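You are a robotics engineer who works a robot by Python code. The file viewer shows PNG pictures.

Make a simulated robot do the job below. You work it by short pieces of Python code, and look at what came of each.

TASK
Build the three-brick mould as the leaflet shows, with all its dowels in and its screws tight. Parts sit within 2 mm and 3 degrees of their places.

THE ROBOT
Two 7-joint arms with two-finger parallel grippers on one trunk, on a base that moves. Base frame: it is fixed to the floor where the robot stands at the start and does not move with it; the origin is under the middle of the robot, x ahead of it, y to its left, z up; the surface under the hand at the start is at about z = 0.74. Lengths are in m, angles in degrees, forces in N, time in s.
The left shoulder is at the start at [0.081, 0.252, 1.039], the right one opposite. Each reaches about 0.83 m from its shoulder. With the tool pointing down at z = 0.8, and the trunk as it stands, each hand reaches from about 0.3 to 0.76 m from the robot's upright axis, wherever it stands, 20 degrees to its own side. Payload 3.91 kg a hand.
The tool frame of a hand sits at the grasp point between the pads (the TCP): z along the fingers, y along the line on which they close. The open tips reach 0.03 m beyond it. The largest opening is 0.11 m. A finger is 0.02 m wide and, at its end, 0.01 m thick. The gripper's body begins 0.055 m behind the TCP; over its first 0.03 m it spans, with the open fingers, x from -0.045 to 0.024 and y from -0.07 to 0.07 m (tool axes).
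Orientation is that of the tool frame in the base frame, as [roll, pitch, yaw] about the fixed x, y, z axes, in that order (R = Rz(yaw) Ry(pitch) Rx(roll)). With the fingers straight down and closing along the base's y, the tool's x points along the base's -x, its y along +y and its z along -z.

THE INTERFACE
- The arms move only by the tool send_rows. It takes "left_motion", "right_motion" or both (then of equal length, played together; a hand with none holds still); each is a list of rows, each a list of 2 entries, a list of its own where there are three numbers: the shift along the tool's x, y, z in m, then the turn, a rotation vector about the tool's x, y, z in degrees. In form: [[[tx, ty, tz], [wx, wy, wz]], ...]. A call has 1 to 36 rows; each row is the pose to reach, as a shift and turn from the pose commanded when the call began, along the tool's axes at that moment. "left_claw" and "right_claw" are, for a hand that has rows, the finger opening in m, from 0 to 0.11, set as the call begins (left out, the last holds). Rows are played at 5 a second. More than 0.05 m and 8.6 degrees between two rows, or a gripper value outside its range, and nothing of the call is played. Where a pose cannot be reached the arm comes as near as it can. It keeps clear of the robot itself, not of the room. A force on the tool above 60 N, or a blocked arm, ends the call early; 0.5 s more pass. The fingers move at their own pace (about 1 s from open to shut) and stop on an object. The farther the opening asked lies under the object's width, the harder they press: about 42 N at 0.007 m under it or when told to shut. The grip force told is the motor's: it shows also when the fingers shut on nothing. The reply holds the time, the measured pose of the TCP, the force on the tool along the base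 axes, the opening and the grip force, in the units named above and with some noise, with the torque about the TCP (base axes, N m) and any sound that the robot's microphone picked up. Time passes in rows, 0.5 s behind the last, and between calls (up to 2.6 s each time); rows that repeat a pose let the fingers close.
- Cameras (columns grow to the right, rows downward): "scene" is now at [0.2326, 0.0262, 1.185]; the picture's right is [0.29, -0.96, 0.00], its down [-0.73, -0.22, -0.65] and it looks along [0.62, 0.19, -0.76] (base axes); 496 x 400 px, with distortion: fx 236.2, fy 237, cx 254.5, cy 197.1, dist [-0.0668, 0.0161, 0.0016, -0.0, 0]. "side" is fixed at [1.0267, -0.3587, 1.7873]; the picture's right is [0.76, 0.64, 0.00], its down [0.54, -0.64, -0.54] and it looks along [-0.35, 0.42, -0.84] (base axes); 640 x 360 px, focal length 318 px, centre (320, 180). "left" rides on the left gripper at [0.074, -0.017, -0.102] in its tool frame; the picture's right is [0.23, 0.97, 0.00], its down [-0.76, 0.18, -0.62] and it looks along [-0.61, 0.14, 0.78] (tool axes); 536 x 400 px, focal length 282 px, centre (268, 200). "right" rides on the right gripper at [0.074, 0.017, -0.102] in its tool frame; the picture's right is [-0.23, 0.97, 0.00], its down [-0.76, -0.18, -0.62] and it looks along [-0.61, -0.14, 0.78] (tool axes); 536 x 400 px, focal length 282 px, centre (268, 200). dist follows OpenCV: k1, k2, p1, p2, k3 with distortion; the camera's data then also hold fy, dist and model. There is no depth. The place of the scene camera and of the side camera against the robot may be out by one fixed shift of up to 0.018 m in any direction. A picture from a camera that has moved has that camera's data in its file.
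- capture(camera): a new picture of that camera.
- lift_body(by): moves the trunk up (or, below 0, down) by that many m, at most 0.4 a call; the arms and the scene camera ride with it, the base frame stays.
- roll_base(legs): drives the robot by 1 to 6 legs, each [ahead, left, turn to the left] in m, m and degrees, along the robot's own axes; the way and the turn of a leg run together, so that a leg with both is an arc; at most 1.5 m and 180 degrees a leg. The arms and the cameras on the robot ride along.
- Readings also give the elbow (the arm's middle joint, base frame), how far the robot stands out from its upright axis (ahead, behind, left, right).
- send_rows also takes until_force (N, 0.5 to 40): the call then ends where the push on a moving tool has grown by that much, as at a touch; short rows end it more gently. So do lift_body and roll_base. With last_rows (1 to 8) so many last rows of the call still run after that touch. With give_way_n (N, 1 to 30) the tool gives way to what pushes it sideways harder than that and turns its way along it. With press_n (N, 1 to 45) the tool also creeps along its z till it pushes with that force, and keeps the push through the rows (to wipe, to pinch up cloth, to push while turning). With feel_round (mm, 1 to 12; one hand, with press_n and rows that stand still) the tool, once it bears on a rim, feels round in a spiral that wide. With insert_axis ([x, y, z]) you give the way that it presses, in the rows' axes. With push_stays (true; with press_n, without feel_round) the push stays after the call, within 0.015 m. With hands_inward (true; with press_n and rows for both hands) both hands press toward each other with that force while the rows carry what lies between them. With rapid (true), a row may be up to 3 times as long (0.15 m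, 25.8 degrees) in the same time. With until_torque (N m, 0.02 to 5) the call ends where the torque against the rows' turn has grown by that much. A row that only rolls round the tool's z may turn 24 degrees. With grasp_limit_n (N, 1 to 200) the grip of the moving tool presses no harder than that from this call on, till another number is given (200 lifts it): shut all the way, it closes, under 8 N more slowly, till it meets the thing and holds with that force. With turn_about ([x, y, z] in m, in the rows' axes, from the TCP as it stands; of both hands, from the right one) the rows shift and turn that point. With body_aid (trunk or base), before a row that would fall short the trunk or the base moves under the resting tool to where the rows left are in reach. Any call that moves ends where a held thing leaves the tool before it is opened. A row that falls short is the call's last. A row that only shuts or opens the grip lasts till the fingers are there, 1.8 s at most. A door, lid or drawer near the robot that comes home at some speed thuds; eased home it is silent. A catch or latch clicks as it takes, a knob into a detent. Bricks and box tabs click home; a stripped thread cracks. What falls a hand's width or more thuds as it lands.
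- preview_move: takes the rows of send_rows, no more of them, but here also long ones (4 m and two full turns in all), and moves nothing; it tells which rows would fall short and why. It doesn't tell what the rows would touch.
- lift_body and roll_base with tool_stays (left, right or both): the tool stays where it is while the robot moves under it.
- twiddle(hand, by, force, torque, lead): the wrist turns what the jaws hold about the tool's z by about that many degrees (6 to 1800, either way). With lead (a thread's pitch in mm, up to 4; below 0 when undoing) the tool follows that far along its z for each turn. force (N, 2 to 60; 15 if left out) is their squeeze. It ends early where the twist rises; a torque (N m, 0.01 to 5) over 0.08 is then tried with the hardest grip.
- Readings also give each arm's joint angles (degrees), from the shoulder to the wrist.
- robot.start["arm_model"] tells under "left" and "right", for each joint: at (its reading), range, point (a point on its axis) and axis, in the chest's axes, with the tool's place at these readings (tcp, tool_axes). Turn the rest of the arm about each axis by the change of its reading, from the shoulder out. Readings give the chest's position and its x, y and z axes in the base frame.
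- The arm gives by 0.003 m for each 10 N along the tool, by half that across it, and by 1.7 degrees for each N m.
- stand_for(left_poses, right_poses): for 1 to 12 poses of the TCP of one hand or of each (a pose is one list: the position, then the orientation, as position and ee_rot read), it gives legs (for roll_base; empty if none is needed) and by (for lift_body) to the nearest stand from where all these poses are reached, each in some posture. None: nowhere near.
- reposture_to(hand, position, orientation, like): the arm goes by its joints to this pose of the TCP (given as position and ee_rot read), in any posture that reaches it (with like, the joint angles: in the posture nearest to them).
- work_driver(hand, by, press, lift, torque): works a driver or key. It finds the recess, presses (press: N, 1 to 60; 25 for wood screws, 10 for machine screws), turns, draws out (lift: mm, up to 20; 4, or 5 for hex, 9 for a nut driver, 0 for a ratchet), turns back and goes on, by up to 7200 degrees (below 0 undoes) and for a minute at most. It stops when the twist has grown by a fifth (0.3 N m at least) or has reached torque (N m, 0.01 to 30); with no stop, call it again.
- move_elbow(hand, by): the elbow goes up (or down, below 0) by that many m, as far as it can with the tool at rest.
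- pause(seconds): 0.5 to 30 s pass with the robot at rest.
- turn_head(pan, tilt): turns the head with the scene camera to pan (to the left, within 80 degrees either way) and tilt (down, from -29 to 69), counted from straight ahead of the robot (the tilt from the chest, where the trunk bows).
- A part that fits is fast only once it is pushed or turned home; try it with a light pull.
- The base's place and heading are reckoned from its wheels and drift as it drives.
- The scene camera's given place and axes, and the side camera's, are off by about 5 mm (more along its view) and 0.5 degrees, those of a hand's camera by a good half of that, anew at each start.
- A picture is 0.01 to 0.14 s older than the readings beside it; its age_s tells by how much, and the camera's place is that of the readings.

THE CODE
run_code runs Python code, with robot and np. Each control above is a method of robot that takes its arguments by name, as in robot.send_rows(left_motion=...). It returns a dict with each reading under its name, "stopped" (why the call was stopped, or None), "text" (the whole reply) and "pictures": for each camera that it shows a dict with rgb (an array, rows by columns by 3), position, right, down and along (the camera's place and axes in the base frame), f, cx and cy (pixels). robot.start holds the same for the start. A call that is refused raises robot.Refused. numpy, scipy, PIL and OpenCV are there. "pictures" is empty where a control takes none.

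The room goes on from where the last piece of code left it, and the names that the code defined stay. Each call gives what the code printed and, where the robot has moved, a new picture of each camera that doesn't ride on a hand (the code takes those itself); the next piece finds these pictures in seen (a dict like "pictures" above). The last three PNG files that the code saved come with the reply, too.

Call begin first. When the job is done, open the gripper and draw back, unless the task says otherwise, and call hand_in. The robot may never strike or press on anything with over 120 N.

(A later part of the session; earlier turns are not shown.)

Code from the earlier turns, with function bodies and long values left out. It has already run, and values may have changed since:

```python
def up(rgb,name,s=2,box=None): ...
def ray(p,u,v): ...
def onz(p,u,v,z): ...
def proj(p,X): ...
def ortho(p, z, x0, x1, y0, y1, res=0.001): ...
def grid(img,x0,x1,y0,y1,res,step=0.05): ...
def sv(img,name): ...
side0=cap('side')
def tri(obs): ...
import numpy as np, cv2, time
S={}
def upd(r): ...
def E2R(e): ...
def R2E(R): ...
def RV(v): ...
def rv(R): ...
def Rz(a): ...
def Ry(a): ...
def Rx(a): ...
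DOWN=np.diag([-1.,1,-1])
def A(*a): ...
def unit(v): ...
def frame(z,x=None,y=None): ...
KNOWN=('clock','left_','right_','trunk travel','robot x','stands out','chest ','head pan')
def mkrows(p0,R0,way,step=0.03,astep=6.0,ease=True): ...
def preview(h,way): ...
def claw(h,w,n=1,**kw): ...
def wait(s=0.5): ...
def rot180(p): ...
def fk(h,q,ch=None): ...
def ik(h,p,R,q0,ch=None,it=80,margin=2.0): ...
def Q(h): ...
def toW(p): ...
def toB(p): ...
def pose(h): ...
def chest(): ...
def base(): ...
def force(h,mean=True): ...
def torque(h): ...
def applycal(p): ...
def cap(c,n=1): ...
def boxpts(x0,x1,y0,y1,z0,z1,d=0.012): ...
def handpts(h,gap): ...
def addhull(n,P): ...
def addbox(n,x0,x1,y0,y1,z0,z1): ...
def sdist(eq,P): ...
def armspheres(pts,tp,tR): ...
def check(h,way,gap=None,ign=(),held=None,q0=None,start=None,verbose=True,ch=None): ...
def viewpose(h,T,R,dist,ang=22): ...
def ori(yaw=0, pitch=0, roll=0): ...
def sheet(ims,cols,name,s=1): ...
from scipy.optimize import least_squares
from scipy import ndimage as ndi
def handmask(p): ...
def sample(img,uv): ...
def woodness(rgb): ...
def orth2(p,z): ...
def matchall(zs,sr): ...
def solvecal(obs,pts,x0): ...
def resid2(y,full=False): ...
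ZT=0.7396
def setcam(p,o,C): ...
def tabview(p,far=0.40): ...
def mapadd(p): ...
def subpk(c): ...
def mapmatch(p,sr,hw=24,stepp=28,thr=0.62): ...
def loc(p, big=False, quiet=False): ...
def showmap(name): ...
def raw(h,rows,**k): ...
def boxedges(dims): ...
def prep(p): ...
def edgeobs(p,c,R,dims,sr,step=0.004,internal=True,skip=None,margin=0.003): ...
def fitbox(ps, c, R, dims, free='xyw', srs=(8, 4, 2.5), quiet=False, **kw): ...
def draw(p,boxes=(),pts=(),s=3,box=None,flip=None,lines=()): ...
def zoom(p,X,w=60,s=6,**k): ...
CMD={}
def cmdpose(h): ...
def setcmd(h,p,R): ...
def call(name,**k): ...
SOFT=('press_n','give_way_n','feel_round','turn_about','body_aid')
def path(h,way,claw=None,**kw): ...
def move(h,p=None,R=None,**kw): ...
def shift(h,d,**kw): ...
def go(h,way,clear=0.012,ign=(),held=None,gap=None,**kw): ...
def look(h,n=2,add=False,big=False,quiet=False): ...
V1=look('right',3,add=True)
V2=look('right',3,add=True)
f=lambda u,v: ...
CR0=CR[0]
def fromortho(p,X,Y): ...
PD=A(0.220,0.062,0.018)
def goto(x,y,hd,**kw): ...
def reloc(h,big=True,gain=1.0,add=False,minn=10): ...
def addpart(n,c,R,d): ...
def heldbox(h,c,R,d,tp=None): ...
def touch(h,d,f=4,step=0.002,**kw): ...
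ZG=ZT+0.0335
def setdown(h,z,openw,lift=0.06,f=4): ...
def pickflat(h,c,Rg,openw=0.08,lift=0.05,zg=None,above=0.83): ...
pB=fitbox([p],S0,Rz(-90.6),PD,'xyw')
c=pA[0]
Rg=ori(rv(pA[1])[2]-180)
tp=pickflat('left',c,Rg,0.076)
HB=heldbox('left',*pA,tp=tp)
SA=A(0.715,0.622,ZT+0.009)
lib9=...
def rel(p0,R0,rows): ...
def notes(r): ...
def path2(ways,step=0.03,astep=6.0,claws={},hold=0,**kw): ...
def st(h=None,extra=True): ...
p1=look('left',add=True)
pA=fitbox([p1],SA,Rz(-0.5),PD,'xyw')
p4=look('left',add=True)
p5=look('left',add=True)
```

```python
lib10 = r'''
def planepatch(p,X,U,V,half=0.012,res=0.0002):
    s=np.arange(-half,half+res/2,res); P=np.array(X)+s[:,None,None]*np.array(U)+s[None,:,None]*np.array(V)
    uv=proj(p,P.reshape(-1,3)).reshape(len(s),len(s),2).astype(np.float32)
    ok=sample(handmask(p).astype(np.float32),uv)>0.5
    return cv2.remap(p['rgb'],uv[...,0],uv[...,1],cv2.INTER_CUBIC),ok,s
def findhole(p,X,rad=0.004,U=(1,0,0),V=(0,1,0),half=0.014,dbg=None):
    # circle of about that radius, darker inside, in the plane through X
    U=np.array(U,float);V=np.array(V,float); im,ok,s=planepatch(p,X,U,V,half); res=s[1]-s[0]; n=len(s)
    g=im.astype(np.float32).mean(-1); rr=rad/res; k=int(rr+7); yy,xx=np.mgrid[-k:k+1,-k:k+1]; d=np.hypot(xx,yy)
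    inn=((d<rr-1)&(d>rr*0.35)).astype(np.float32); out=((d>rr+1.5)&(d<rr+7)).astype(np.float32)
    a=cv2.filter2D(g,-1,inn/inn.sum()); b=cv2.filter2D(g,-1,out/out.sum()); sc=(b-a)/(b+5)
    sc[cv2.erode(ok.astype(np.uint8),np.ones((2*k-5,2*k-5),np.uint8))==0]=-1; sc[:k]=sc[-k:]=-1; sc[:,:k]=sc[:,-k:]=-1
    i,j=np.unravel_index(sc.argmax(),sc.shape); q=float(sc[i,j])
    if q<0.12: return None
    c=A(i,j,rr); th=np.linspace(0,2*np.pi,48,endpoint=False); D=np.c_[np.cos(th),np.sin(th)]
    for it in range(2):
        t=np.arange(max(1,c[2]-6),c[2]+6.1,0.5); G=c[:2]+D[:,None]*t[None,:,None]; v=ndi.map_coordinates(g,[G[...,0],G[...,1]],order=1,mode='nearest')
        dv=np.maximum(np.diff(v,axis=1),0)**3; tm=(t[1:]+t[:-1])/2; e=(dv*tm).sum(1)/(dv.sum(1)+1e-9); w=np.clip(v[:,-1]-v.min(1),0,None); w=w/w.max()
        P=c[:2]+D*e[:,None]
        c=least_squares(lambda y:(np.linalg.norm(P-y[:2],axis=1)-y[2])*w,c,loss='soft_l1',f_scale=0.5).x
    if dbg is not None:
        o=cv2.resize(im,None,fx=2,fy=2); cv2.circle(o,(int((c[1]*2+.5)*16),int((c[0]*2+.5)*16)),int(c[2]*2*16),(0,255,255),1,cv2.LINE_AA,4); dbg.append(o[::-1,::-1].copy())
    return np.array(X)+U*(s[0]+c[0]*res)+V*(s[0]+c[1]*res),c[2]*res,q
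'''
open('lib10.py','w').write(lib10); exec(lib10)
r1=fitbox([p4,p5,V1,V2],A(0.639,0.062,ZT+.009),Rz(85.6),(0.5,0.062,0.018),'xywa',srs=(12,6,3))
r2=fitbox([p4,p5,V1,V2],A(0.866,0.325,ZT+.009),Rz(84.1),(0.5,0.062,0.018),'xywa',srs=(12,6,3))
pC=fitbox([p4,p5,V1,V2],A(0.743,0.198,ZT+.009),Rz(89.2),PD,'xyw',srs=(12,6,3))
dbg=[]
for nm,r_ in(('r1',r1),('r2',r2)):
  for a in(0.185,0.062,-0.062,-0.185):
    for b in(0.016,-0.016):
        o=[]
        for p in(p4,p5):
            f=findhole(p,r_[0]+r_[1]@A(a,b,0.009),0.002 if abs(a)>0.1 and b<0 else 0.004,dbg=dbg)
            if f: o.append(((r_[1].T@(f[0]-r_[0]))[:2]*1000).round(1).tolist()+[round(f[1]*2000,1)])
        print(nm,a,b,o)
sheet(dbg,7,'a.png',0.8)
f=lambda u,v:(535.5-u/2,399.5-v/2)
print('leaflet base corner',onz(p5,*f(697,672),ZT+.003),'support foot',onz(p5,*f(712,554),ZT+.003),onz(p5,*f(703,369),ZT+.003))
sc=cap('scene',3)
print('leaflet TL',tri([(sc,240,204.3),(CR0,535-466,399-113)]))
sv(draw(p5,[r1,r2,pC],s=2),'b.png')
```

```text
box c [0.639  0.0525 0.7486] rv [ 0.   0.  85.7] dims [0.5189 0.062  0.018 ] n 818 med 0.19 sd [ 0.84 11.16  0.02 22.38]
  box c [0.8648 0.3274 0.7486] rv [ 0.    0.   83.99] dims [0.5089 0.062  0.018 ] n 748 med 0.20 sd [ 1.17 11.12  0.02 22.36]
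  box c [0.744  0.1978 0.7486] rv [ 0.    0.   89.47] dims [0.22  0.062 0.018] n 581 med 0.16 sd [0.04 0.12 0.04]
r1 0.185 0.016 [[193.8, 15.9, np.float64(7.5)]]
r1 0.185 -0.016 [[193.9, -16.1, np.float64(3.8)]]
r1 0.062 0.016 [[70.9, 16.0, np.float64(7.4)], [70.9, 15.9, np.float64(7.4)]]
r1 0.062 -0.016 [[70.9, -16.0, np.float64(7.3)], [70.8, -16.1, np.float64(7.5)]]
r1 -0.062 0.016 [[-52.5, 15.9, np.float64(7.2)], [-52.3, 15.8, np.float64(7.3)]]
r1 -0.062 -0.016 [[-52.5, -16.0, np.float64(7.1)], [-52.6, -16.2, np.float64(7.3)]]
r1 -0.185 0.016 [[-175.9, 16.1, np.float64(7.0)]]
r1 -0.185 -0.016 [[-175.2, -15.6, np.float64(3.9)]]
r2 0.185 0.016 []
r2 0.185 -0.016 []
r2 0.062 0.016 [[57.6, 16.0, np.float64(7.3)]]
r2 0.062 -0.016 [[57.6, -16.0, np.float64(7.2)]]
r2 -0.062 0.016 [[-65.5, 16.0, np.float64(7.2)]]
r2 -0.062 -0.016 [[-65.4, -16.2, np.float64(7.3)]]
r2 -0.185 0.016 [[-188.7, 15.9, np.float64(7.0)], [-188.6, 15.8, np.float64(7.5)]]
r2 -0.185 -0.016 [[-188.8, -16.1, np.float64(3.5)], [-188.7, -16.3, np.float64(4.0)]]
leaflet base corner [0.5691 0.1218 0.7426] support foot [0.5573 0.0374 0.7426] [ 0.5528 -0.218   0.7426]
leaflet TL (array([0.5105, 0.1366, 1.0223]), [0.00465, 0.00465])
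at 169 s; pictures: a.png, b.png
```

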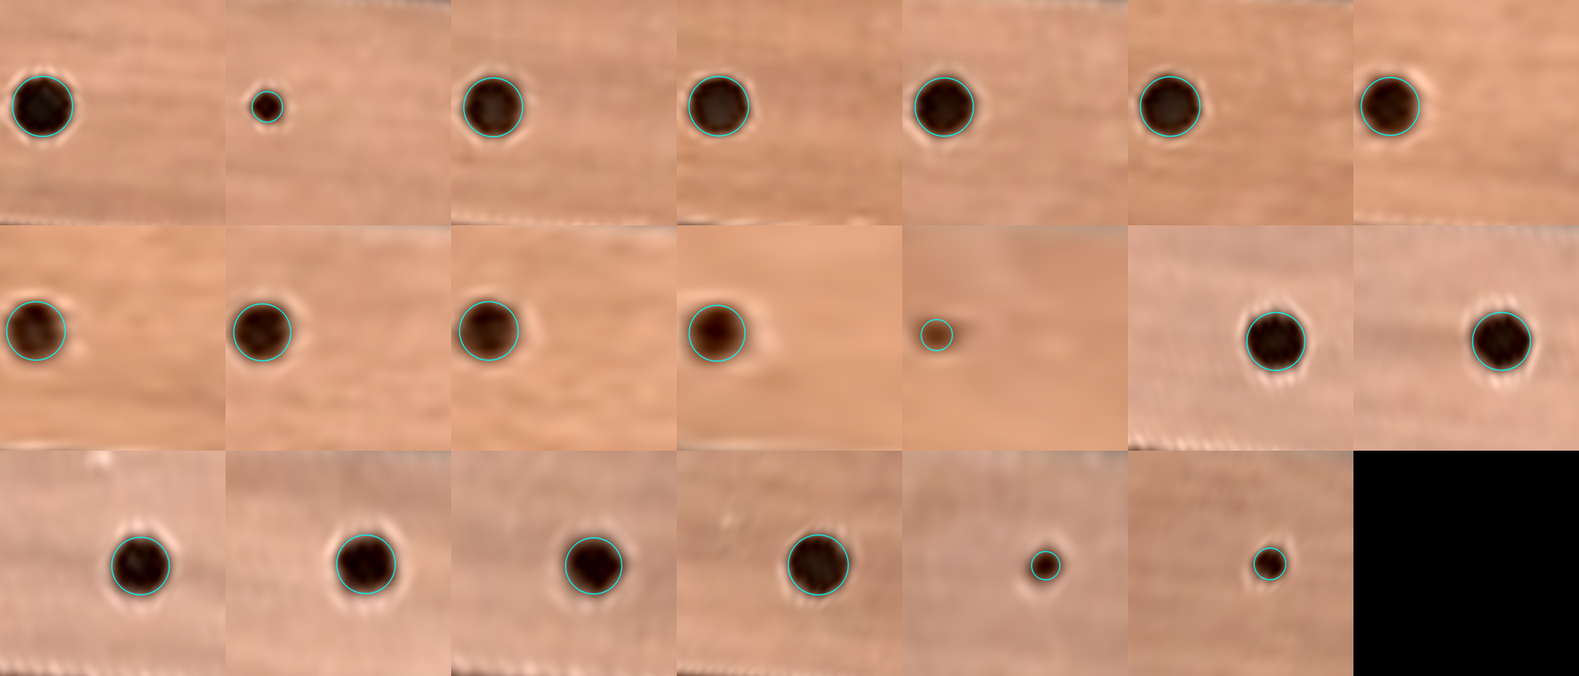

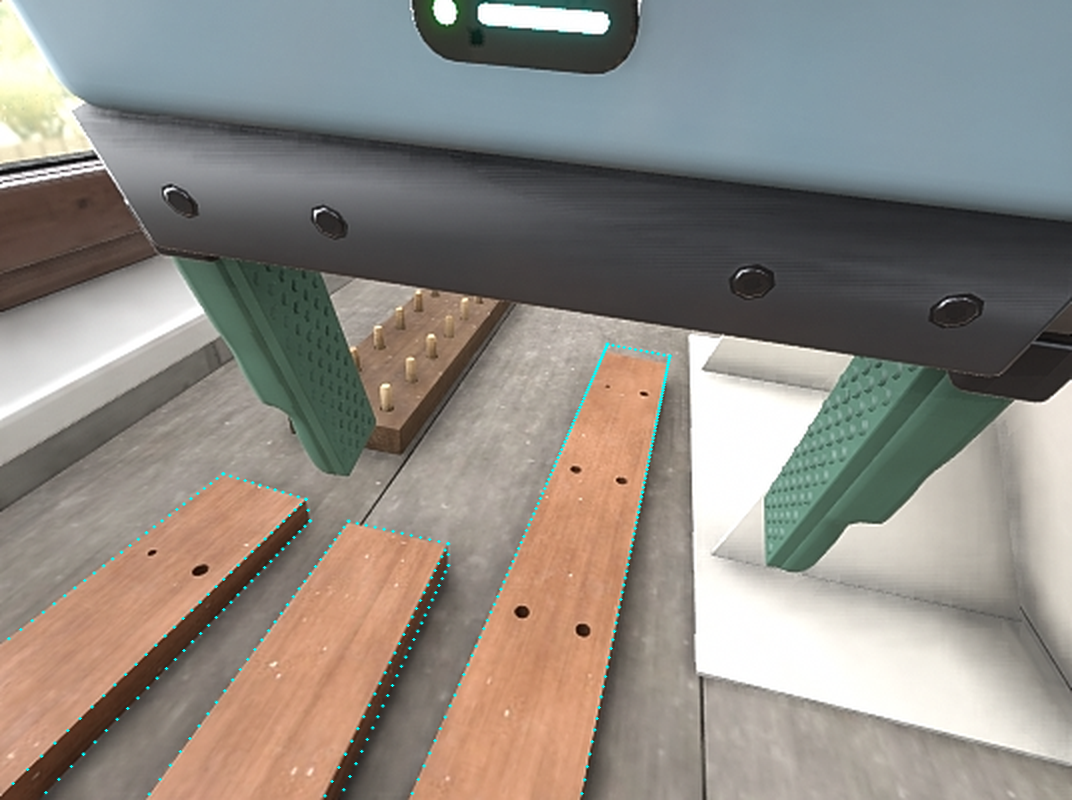

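```python
RD=A(0.501,0.062,0.018); PITCH=0.1231
r1=(r1[0]+r1[1]@A(0.0091,0,0),r1[1],RD); r2=(r2[0]+r2[1]@A(-0.0039,0,0),r2[1],RD)
addhull('leaflet',[(x,y,z) for y in(-0.325,0.128) for x,z in((0.372,0.74),(0.572,0.74),(0.505,1.022),(0.530,1.022))])
addpart('r2',*r2); addpart('pC',*pC)
yw=rv(r1[1])[2]
Rg=Rz(yw-90)@ori(-90,0,-20)
c=r1[0]+r1[1]@A(0.008,0,0)
go('left',[(A(c[0],c[1]+0.02,0.85),Rg)],claw=0.08)
check('left',[(A(c[0],c[1],ZG+0.001),Rg)])
p=look('left',add=True)
tp=pickflat('left',c,Rg,0.078,lift=0.03,zg=ZG+0.001)
HB=heldbox('left',*r1,tp=tp); relR=(tp[1].T@(r1[0]-tp[0]),tp[1].T@r1[1])
p=cap('left',2);sv(draw(p,[(p['tcp'][0]+p['tcp'][1]@relR[0],p['tcp'][1]@relR[1],RD)],s=2),'a.png')
```

```text
check left ikfail 0 q [ 94.   4. -98.  57.  92. -57. -44.] [('table/fing', 0.003), ('leaflet/arm', 0.009), ('leaflet/body', 0.01), ('pC/fing', 0.015)]
  loc left n 55 inl 53 med 0.05 d [-0.47  0.32 -0.22 -0.08 -0.16 -0.24]
left p [0.6405 0.0713 0.7743] z [-0.025 -0.339 -0.94 ] y [ 0.997 -0.077  0.002] F [-0.  -0.1  0.1] T [-0.05 -0.06  0.02] gap 0.0616 gf 42.1
left p [0.6405 0.0712 0.8033] z [-0.026 -0.339 -0.94 ] y [ 0.997 -0.078 -0.   ] F [ 0.1 -0.1 -3.6] T [ 0.03 -0.01 -0.03] gap 0.0616 gf 41.7
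at 176 s; pictures: scene, side, a.png
```

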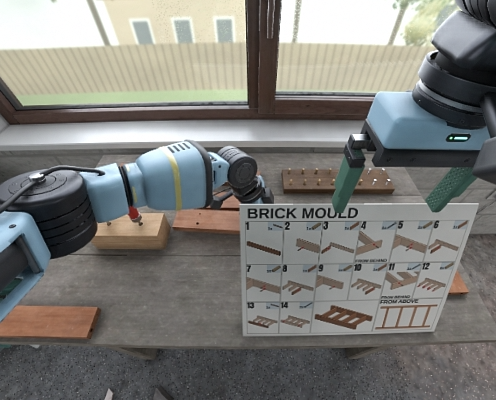

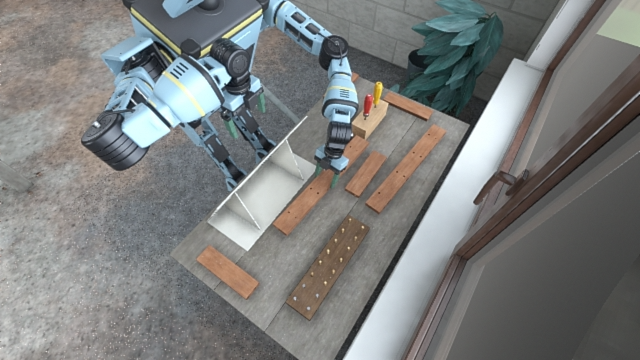

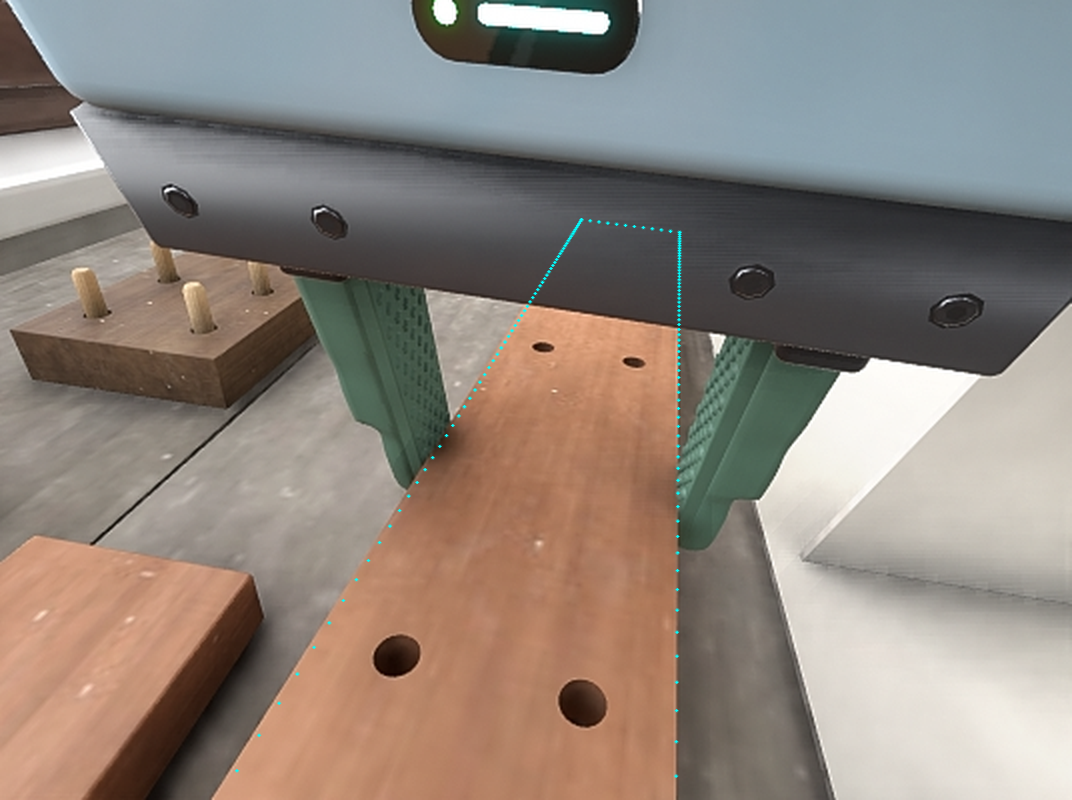

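```python
def toolfor(relp,c,R):
    Rt=R@relp[1].T; return np.array(c,float)-Rt@relp[0],Rt
w=[toolfor(relR,A(0.655,0.065,0.86),r1[1]),toolfor(relR,A(0.65,0.09,0.985),Rz(89)),toolfor(relR,A(0.62,0.16,0.995),Rz(90))]
check('left',w,held=HB)
go('left',w,held=HB,step=0.015,clear=0.008); st('left')
goto(0.03,0.40,base()[2]); st('left'); print(base())
w=[toolfor(relR,A(0.51,0.425,0.98),Rz(89.5)),toolfor(relR,A(0.51,0.42,0.84),Rz(89.5))]
check('left',w,held=HB)
go('left',w,held=HB,step=0.015)
p=reloc('left'); st('left')
sv(draw(p,[(p['tcpt'][0]+p['tcpt'][1]@relR[0],p['tcpt'][1]@relR[1],RD)],s=2),'a.png')
```

```text
check left ikfail 0 q [117.  28. -88.  91. 102. -75. -27.] [('leaflet/arm', 0.015), ('block/held', 0.018), ('leaflet/body', 0.019), ('pC/held', 0.025)]
left p [0.6189 0.1702 1.0195] z [-0.001 -0.339 -0.941] y [ 1.     0.    -0.002] F [ 0.   0.4 -3.2] T [-0.01 -0.03  0.01] gap 0.0616 gf 42.3
    q [116.6, 27.9, -88.1, 91.2, 101.3, -75.4, -27.0] elbow [0.454 0.497 1.182]
left p [0.5561 0.4503 1.0222] z [ 0.    -0.339 -0.941] y [ 1.    -0.004  0.002] F [-0.3  0.8 -3.3] T [ 0.01 -0.03  0.02] gap 0.0616 gf 42.4
    q [117.1, 27.8, -89.0, 91.0, 101.9, -74.8, -27.2] elbow [0.392 0.776 1.184]
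[ 0.0271  0.4001 -0.7471]
  check left ikfail 0 q [104.  27. -98.  97.  87. -60. -21.] [('drivers/body', 0.019), ('block/fing', 0.035), ('drivers/held', 0.039), ('drivers/fing', 0.04)]
  loc left n 45 inl 44 med 0.04 d [ 0.59  0.42 -0.67  0.06 -0.03  0.23]
left p [0.5111 0.4307 0.8646] z [-0.003 -0.335 -0.942] y [ 1.    -0.004 -0.002] F [ 1.1  0.6 -4.4] T [0.02 0.02 0.01] gap 0.0616 gf 42.3
    q [103.6, 26.8, -97.4, 97.0, 86.1, -60.7, -20.5] elbow [0.391 0.775 1.108]
at 187 s; pictures: scene, side, a.png
```

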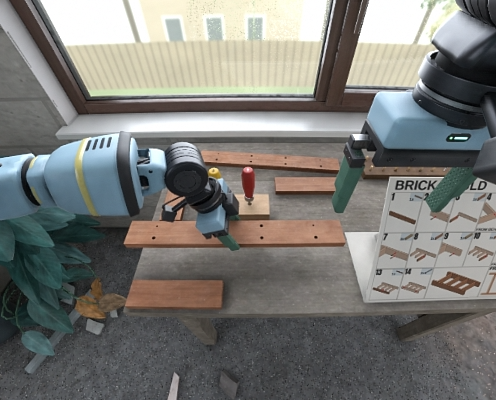

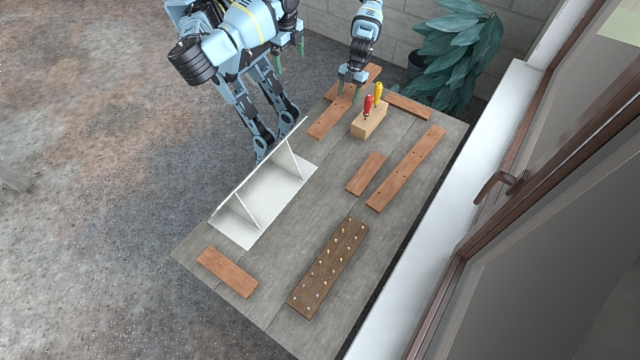

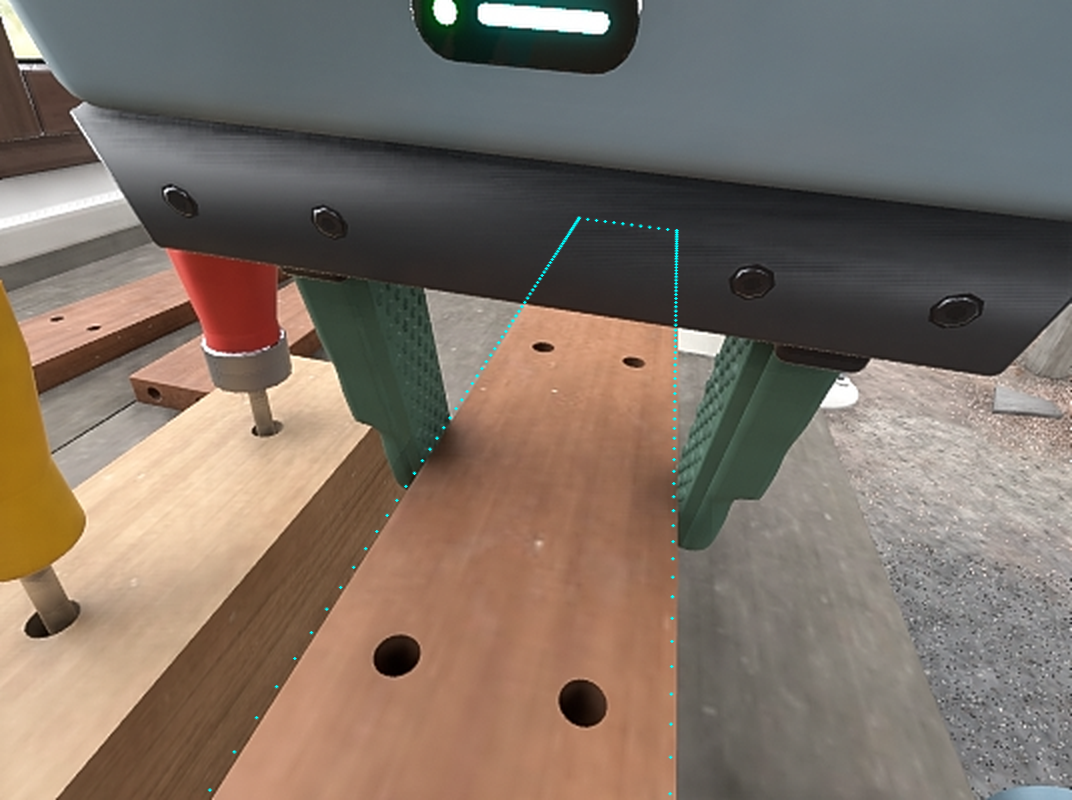

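```python
w=[toolfor(relR,A(0.505,0.42,ZT+0.009+0.012),Rz(89.5))]
check('left',w,held=HB)
move('left',*w[0],step=0.01)
setdown('left',w[0][0][2]-0.012,0.08,0.07)
go('left',[(A(0.50,0.46,0.87),ori(0))],claw=0.11); p1=look('left',add=True)
go('left',[(A(0.49,0.60,0.86),ori(0))]); p2=look('left',add=True)
r1=fitbox([p1,p2],A(0.505,0.42,ZT+.009),Rz(89.5),RD,'xyw')
def railhole(r_,i,side,dz=0.009): # i 0..3 from +Y end; side +1 near (dowel side), -1 far (screw side)
    return r_[0]+r_[1]@A((1.5-i)*PITCH,0.016*side,dz)
for i in range(3):
    for s_ in(1,-1):
        for p in(p1,p2):
            f=findhole(p,railhole(r1,i,s_),0.002 if i in(0,3) and s_<0 else 0.004)
            if f: print(i,s_,f[0],((f[0]-railhole(r1,i,s_))*1000).round(2),round(f[1]*2000,2))
sv(draw(p2,[r1,pB,pA],s=2),'a.png')
```

```text
check left ikfail 0 q [  96.   24. -101.   91.   81.  -54.  -23.] [('table/held', 0.012), ('block/body', 0.012), ('table/fing', 0.015), ('drivers/body', 0.019)]
  stopped: stopped in row 8 (left hand): the force on the tool changed by as much as was asked
left p [0.5038 0.4293 0.7735] z [-0.002 -0.34  -0.94 ] y [ 1.    -0.006  0.   ] F [ 0.2 -0.3 -2.7] T [-0.08 -0.03 -0.02] gap 0.0616 gf 42.1
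  loc left n 10 inl 10 med 0.06 d [ 0.41  0.17  0.78  0.03 -0.03 -0.02]
  loc: too few matches 1
  box c [0.5041 0.4201 0.7486] rv [ 0.    0.   89.89] dims [0.501 0.062 0.018] n 430 med 0.33 sd [0.03 0.19 0.02]
0 1 [0.4889 0.6063 0.7576] [0.44 1.57 0.  ] 7.58
0 1 [0.4881 0.6048 0.7576] [-0.28  0.07  0.  ] 7.62
0 -1 [0.5209 0.6062 0.7576] [0.46 1.5  0.  ] 3.97
0 -1 [0.5202 0.6047 0.7576] [-0.2   0.01  0.  ] 3.92
1 1 [0.4885 0.4832 0.7576] [0.26 1.5  0.  ] 7.61
1 1 [0.4879 0.4818 0.7576] [-0.28  0.1   0.  ] 7.68
1 -1 [0.5205 0.4831 0.7576] [0.28 1.49 0.  ] 7.55
1 -1 [0.5199 0.4817 0.7576] [-0.3   0.08  0.  ] 7.69
2 1 [0.4881 0.3601 0.7576] [0.11 1.54 0.  ] 7.66
2 -1 [0.5201 0.36   0.7576] [0.08 1.49 0.  ] 7.61
at 198 s; pictures: scene, side, a.png
```

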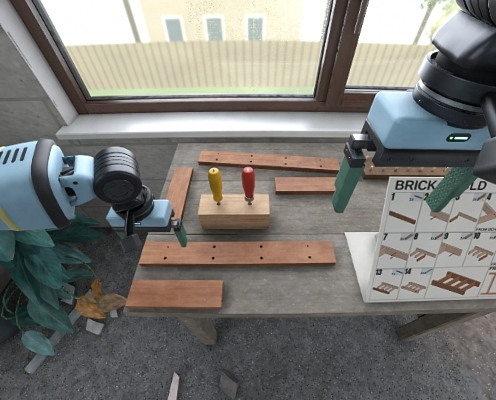

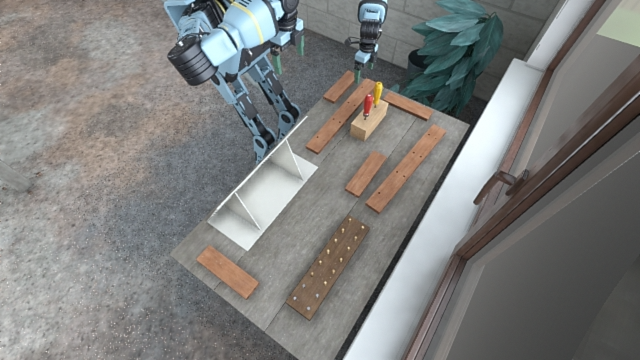

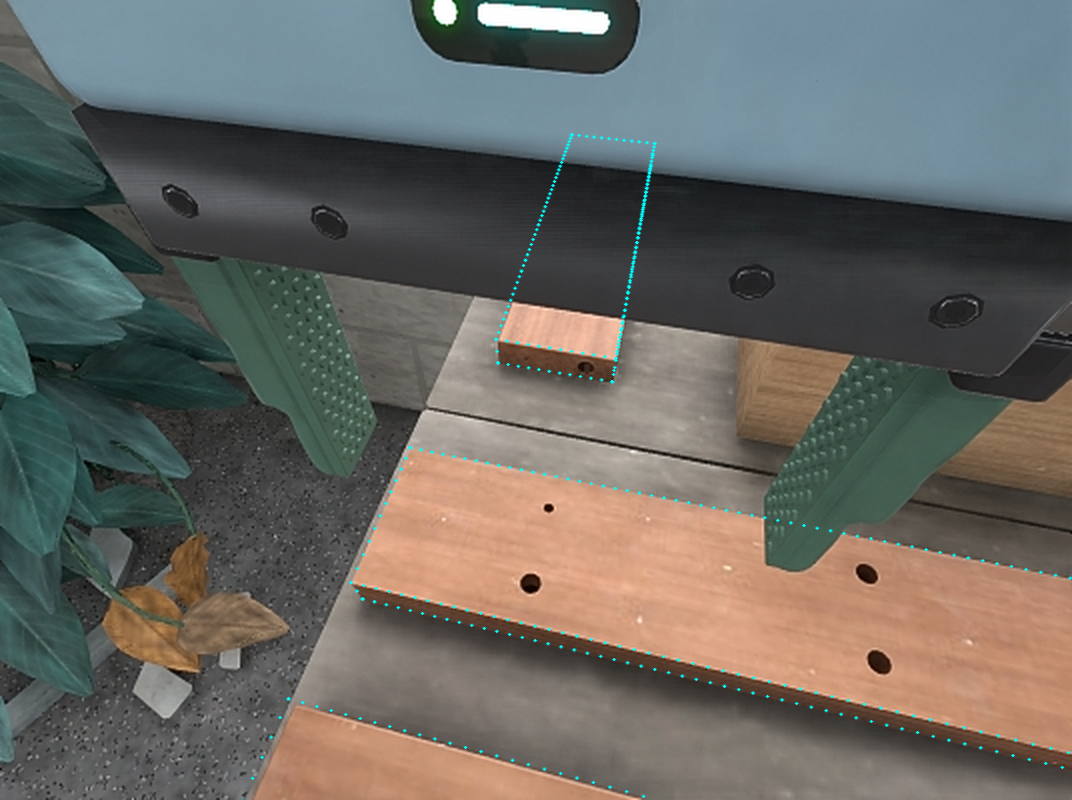

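```python
addpart('r1',*r1)
def bpose(x,y,z,R=DOWN):
    b=base(); Rb=Rz(b[2]); return A(b[0],b[1],0)+Rb@A(x,y,z),Rb@R
go('left',[(A(0.45,0.60,1.0),ori(0)),bpose(0.38,0.19,1.12)])
st()
goto(0.0,-0.30,0); print(base())
SC=[]
for pan,tilt in((0,45),(-45,40),(-80,20)):
    call('turn_head',pan=pan,tilt=tilt); SC.append(cap('scene',3))
sheet([p['rgb'] for p in SC],3,'a.png',1.3)
pr=cap('right',2); pl=cap('left',2); sheet([rot180(pl),rot180(pr)],2,'b.png',1.6)
```

```text
left p [0.4094 0.587  1.119 ] z [-0.004 -0.002 -1.   ] y [ 0.006  1.    -0.002] F [ 0.1 -0.  -0.7] T [-0.03  0.    0.  ] gap 0.1095 gf 0.1
    q [130.6, 47.4, -82.6, 122.4, 110.9, -100.3, 77.7] elbow [0.318 0.875 1.246]
right p [0.3904 0.219  1.1204] z [ 0.002 -0.    -1.   ] y [ 0.004  1.    -0.   ] F [-0.8  0.2 -0.3] T [-0.   -0.01 -0.03] gap 0.11 gf 0.1
    q [132.0, 46.3, -83.0, 125.1, -67.8, 98.8, -98.8] elbow [ 0.316 -0.076  1.252]
[-0.0028 -0.303  -0.7165]
at 212 s; pictures: scene, side, a.png, b.png
```

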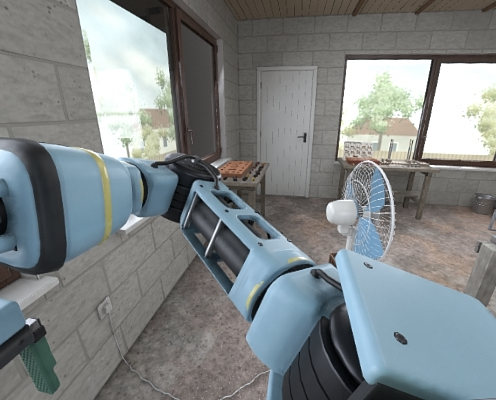

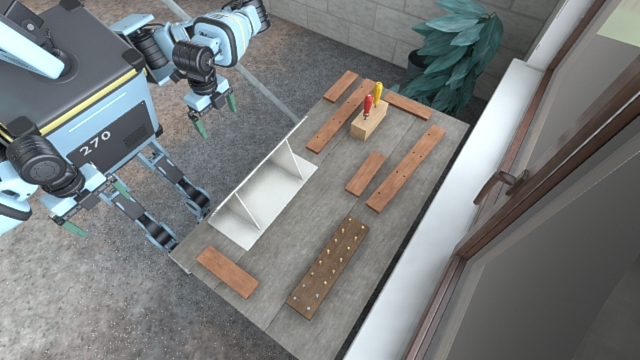

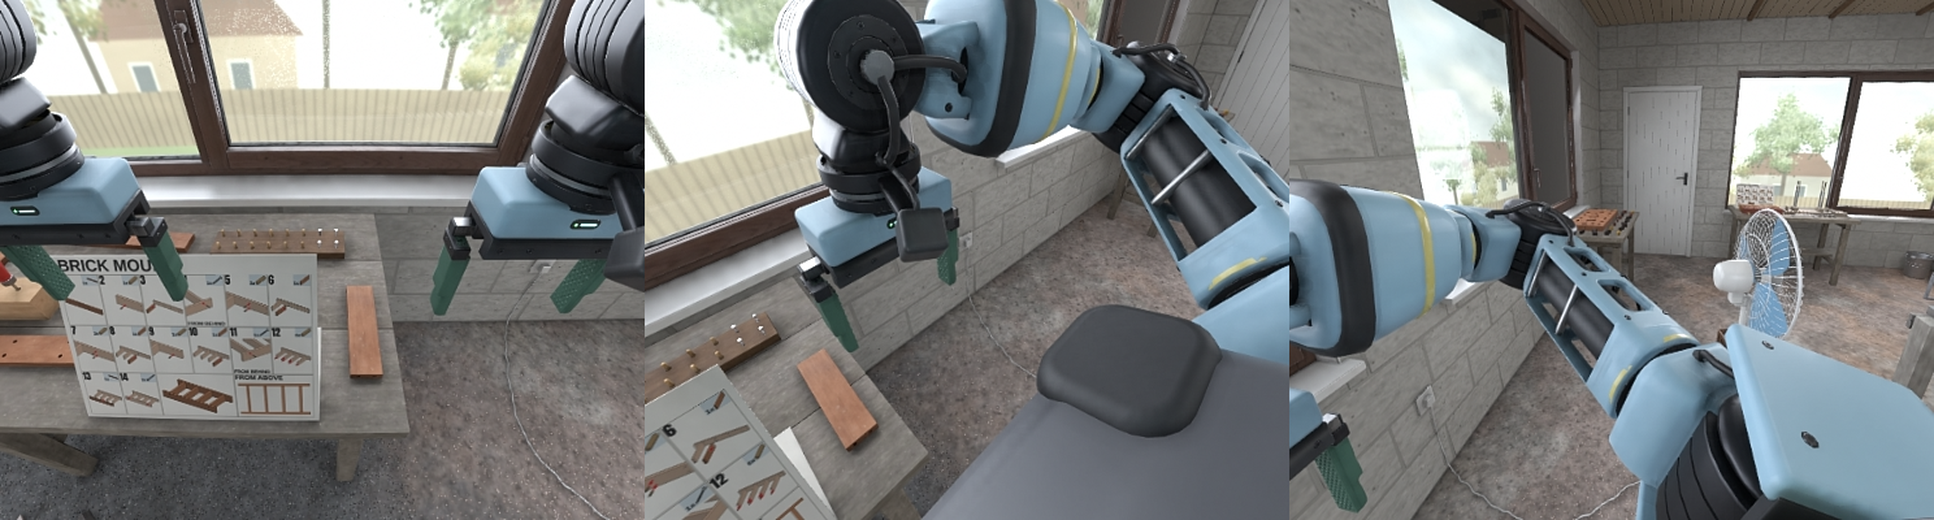

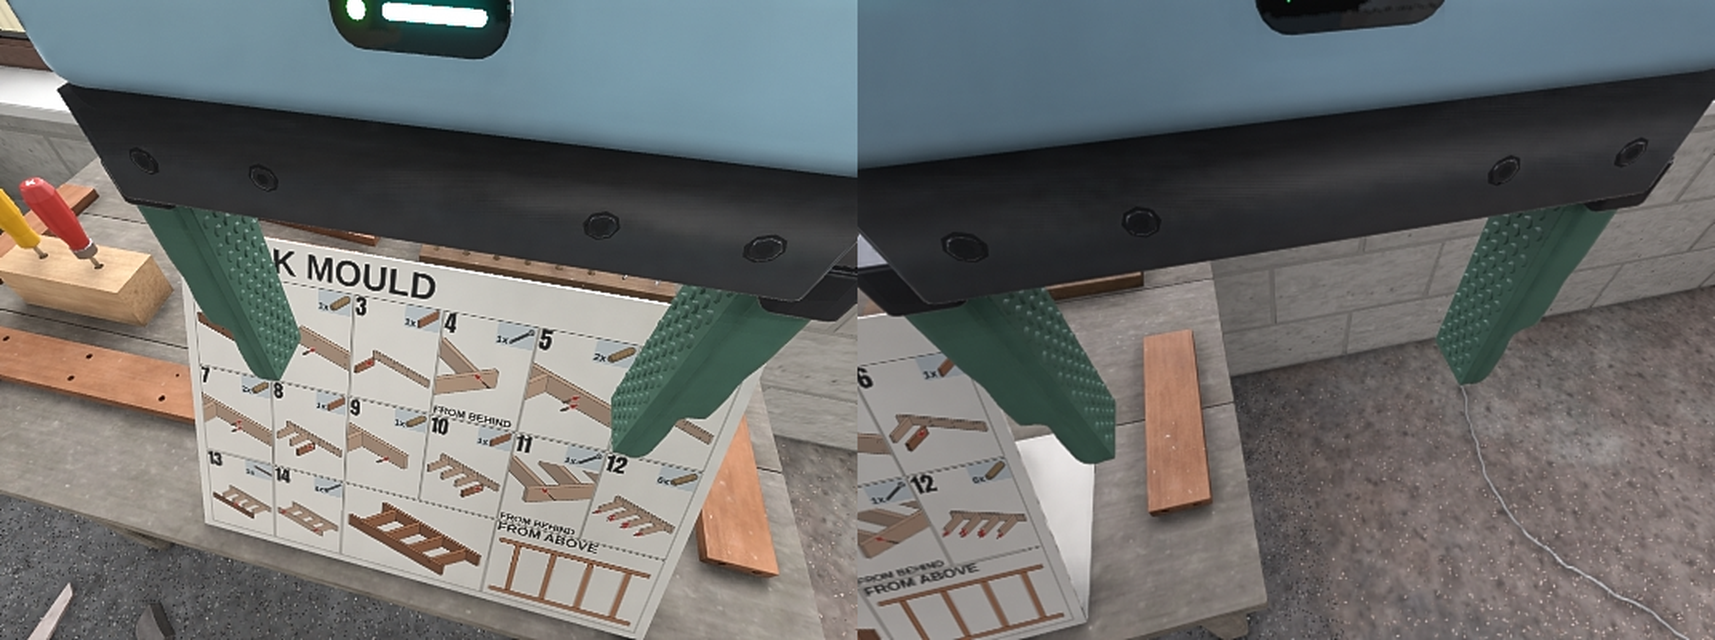

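```python
B=(-0.3,1.3,-1.6,0.2);res=0.003
ims=[grid(ortho(p,0.0,*B,res),*B,res,0.2) for p in (SC[0],SC[2],pr)]
sheet(ims,3,'a.png',1)
print('fan motor',tri([(SC[2],341,213),(sc0,410,133)]) if 'sc0' in globals() else [onz(SC[2],341,213,z) for z in(0.9,0.95,1.0,1.05,1.1)])
print('table corners',onz(SC[0],410/1.3,432/1.3,ZT),onz(SC[0],374/1.3,214/1.3,ZT))
print('sill front edge',[onz(SC[0],400/1.3,201/1.3,z) for z in (0.8,0.85,0.9)], [onz(side0,510,62,z) for z in (0.8,0.85,0.9)],[onz(side0,350,355,z) for z in (0.8,0.85,0.9)])
print('leaflet TR',[onz(SC[0],317/1.3,254/1.3,1.02)],'BR',onz(SC[0],320/1.3,421/1.3,ZT))
print('pD',onz(pr,535.5-(1170-857.6)/1.6,399.5-420/1.6,ZT+.018))
```

```text
fan motor [array([-0.1371, -1.5584,  0.9   ]), array([-0.1103, -1.4389,  0.95  ]), array([-0.0834, -1.3195,  1.    ]), array([-0.0566, -1.2001,  1.05  ]), array([-0.0297, -1.0806,  1.1   ])]
table corners [ 0.3532 -0.4467  0.7396] [ 0.98   -0.4527  0.7396]
sill front edge [array([ 0.9641, -0.5238,  0.8   ]), array([ 0.8921, -0.5032,  0.85  ]), array([ 0.8201, -0.4827,  0.9   ])] [array([0.8808, 1.2552, 0.8   ]), array([0.8882, 1.1735, 0.85  ]), array([0.8956, 1.0917, 0.9   ])] [array([ 1.0433, -0.2513,  0.8   ]), array([ 1.0425, -0.2567,  0.85  ]), array([ 1.0416, -0.2622,  0.9   ])]
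leaflet TR [array([ 0.5158, -0.2892,  1.02  ])] BR [ 0.3746 -0.2878  0.7396]
pD [ 0.5455 -0.3925  0.7576]
at 212 s; pictures: a.png
```

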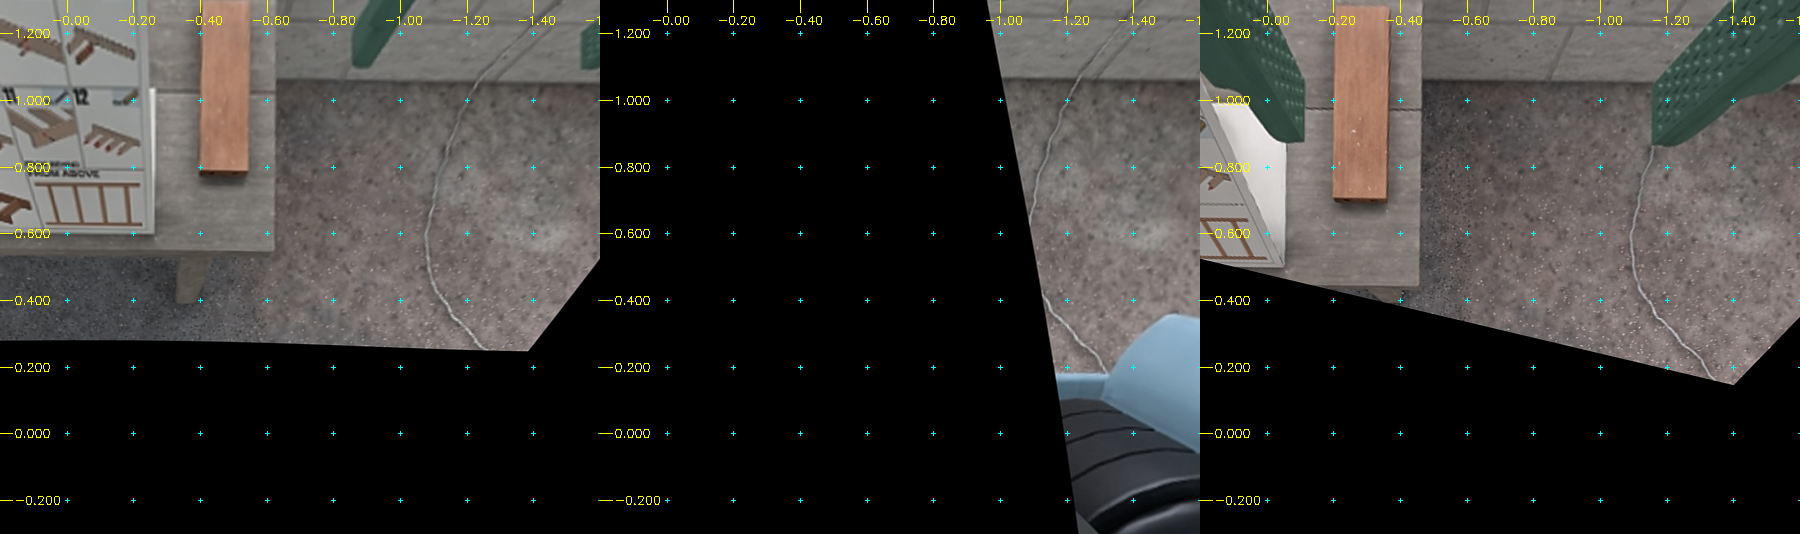

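```python
addhull('leaflet',[(x,y,z) for y in(-0.305,0.128) for x,z in((0.370,0.74),(0.572,0.74),(0.502,1.022),(0.530,1.022))])
addbox('sill',0.98,1.3,-1,1.2,0.0,0.83); addbox('window',1.05,1.3,-2,1.2,0.0,2)
addbox('tray',0.783,0.875,-0.375,0.0,0.74,0.785)
go('right',[bpose(0.56,-0.23,1.10)]); st()
call('turn_head',pan=0,tilt=50)
goto(0.08,-0.70,base()[2]); goto(0.08,-0.70,75); print(base()); st()
s1=cap('scene',2)
goto(0.38,-0.78,75); print(base()); st()
sheet([s1['rgb'],rot180(cap('right'))[:, :496]],2,'a.png',1.6)
```

```text
left p [ 0.3878 -0.118   1.1199] z [-0.005  0.    -1.   ] y [0.011 1.    0.   ] F [ 0.3 -0.7  0. ] T [ 0.01 -0.02 -0.02] gap 0.1095 gf 0.1
    q [130.1, 47.5, -82.9, 122.3, 110.5, -100.0, 77.4] elbow [0.298 0.172 1.246]
right p [ 0.5536 -0.5396  1.1001] z [ 0.     0.002 -1.   ] y [0.007 1.    0.002] F [-0.   0.8 -0.3] T [ 0.06 -0.04 -0.03] gap 0.11 gf 0.1
    q [124.3, 38.0, -86.4, 84.6, -82.2, 101.1, -132.6] elbow [ 0.327 -0.739  1.226]
[ 0.0891 -0.6998 73.9835]
left p [ 0.0098 -0.2786  1.1203] z [ 0.001 -0.004 -1.   ] y [-0.961  0.278 -0.002] F [-0.3 -0.3  0.2] T [0.04 0.02 0.04] gap 0.1095 gf 0.0
    q [130.1, 47.5, -82.9, 122.3, 110.5, -100.0, 77.4] elbow [-0.293 -0.288  1.248]
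right p [ 0.461  -0.2309  1.0991] z [ 0.     0.002 -1.   ] y [-0.961  0.276 -0.   ] F [-0.9 -0.  -0.5] T [ 0.02 -0.01  0.01] gap 0.11 gf 0.0
    q [124.3, 38.0, -86.4, 84.8, -82.3, 101.0, -132.4] elbow [ 0.594 -0.504  1.227]
[ 0.3784 -0.7818 74.5835]
left p [ 0.2963 -0.3612  1.1206] z [-0.    -0.002 -1.   ] y [-0.964  0.264 -0.   ] F [ 0.7  0.2 -0.5] T [ 0.01 -0.01  0.05] gap 0.1095 gf 0.0
    q [130.1, 47.5, -82.9, 122.3, 110.5, -100.0, 77.4] elbow [-0.006 -0.373  1.246]
right p [ 0.7469 -0.3058  1.1008] z [ 0.003  0.003 -1.   ] y [-0.966  0.259 -0.002] F [-0.1 -0.1 -0.2] T [0.01 0.02 0.  ] gap 0.11 gf 0.1
    q [124.3, 38.0, -86.4, 84.8, -82.3, 101.0, -132.4] elbow [ 0.886 -0.575  1.228]
at 227 s; pictures: scene, side, a.png
```

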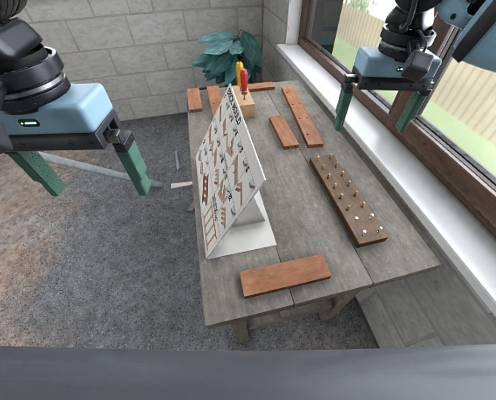

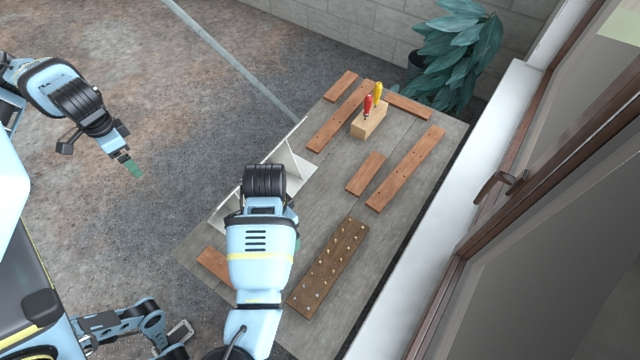

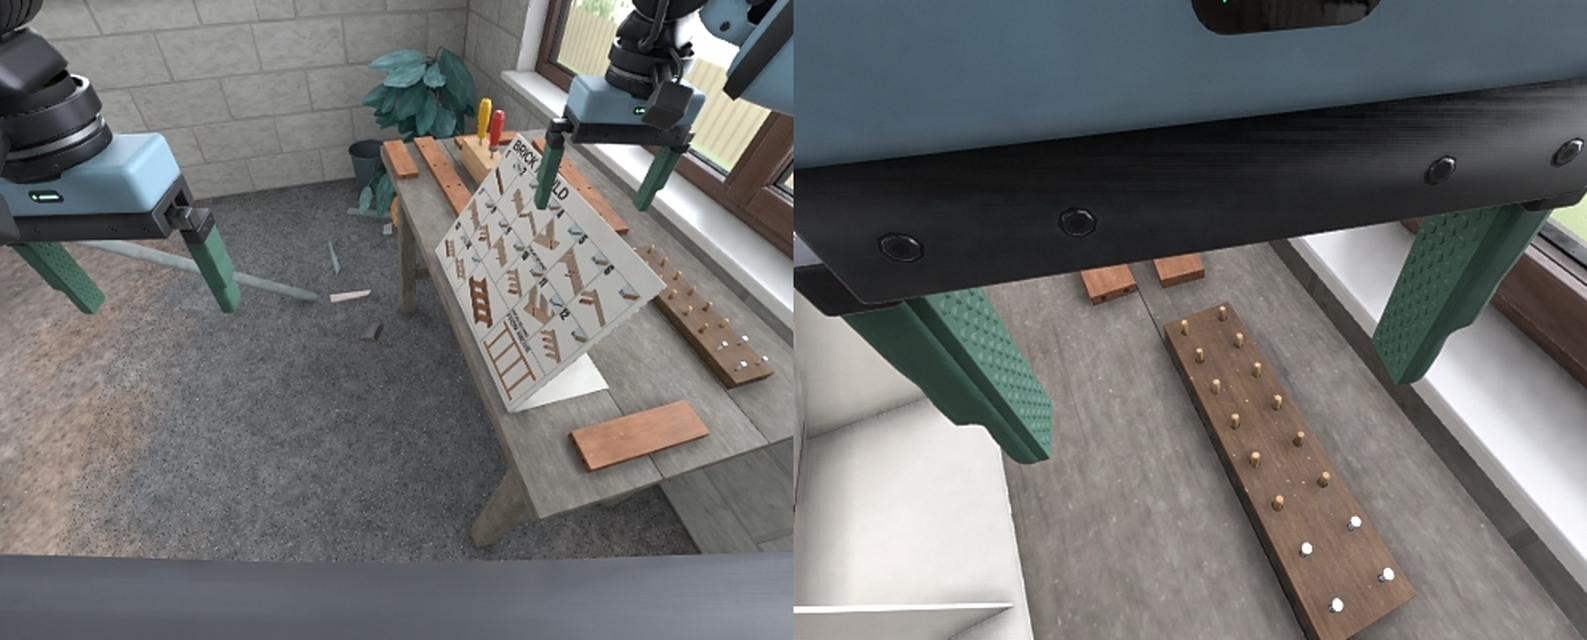

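```python
go('right',[(A(0.72,-0.22,1.0),ori(80)),(A(0.71,-0.17,0.92),ori(85,0,12))]); st('right')
p=cap('right',3)
B=(0.52,1.0,-0.42,0.2)
sv(grid(ortho(p,ZT,*B,0.0005),*B,0.0005,0.05),'a.png')
showmap('b.png')
T=loc(p,big=True)
```

```text
right p [ 0.7076 -0.17    0.9188] z [-0.003  0.207 -0.978] y [-0.996  0.081  0.02 ] F [-0.4  0.4  0.2] T [ 0.    0.02 -0.04] gap 0.11 gf 0.0
    q [107.2, 18.9, -90.9, 56.4, -97.8, 73.3, -151.9] elbow [ 0.798 -0.501  1.134]
  loc right n 89 inl 87 med 0.05 d [-24.62  31.92   0.33   0.02  -0.02   1.79]
at 229 s; pictures: scene, side, a.png, b.png
```

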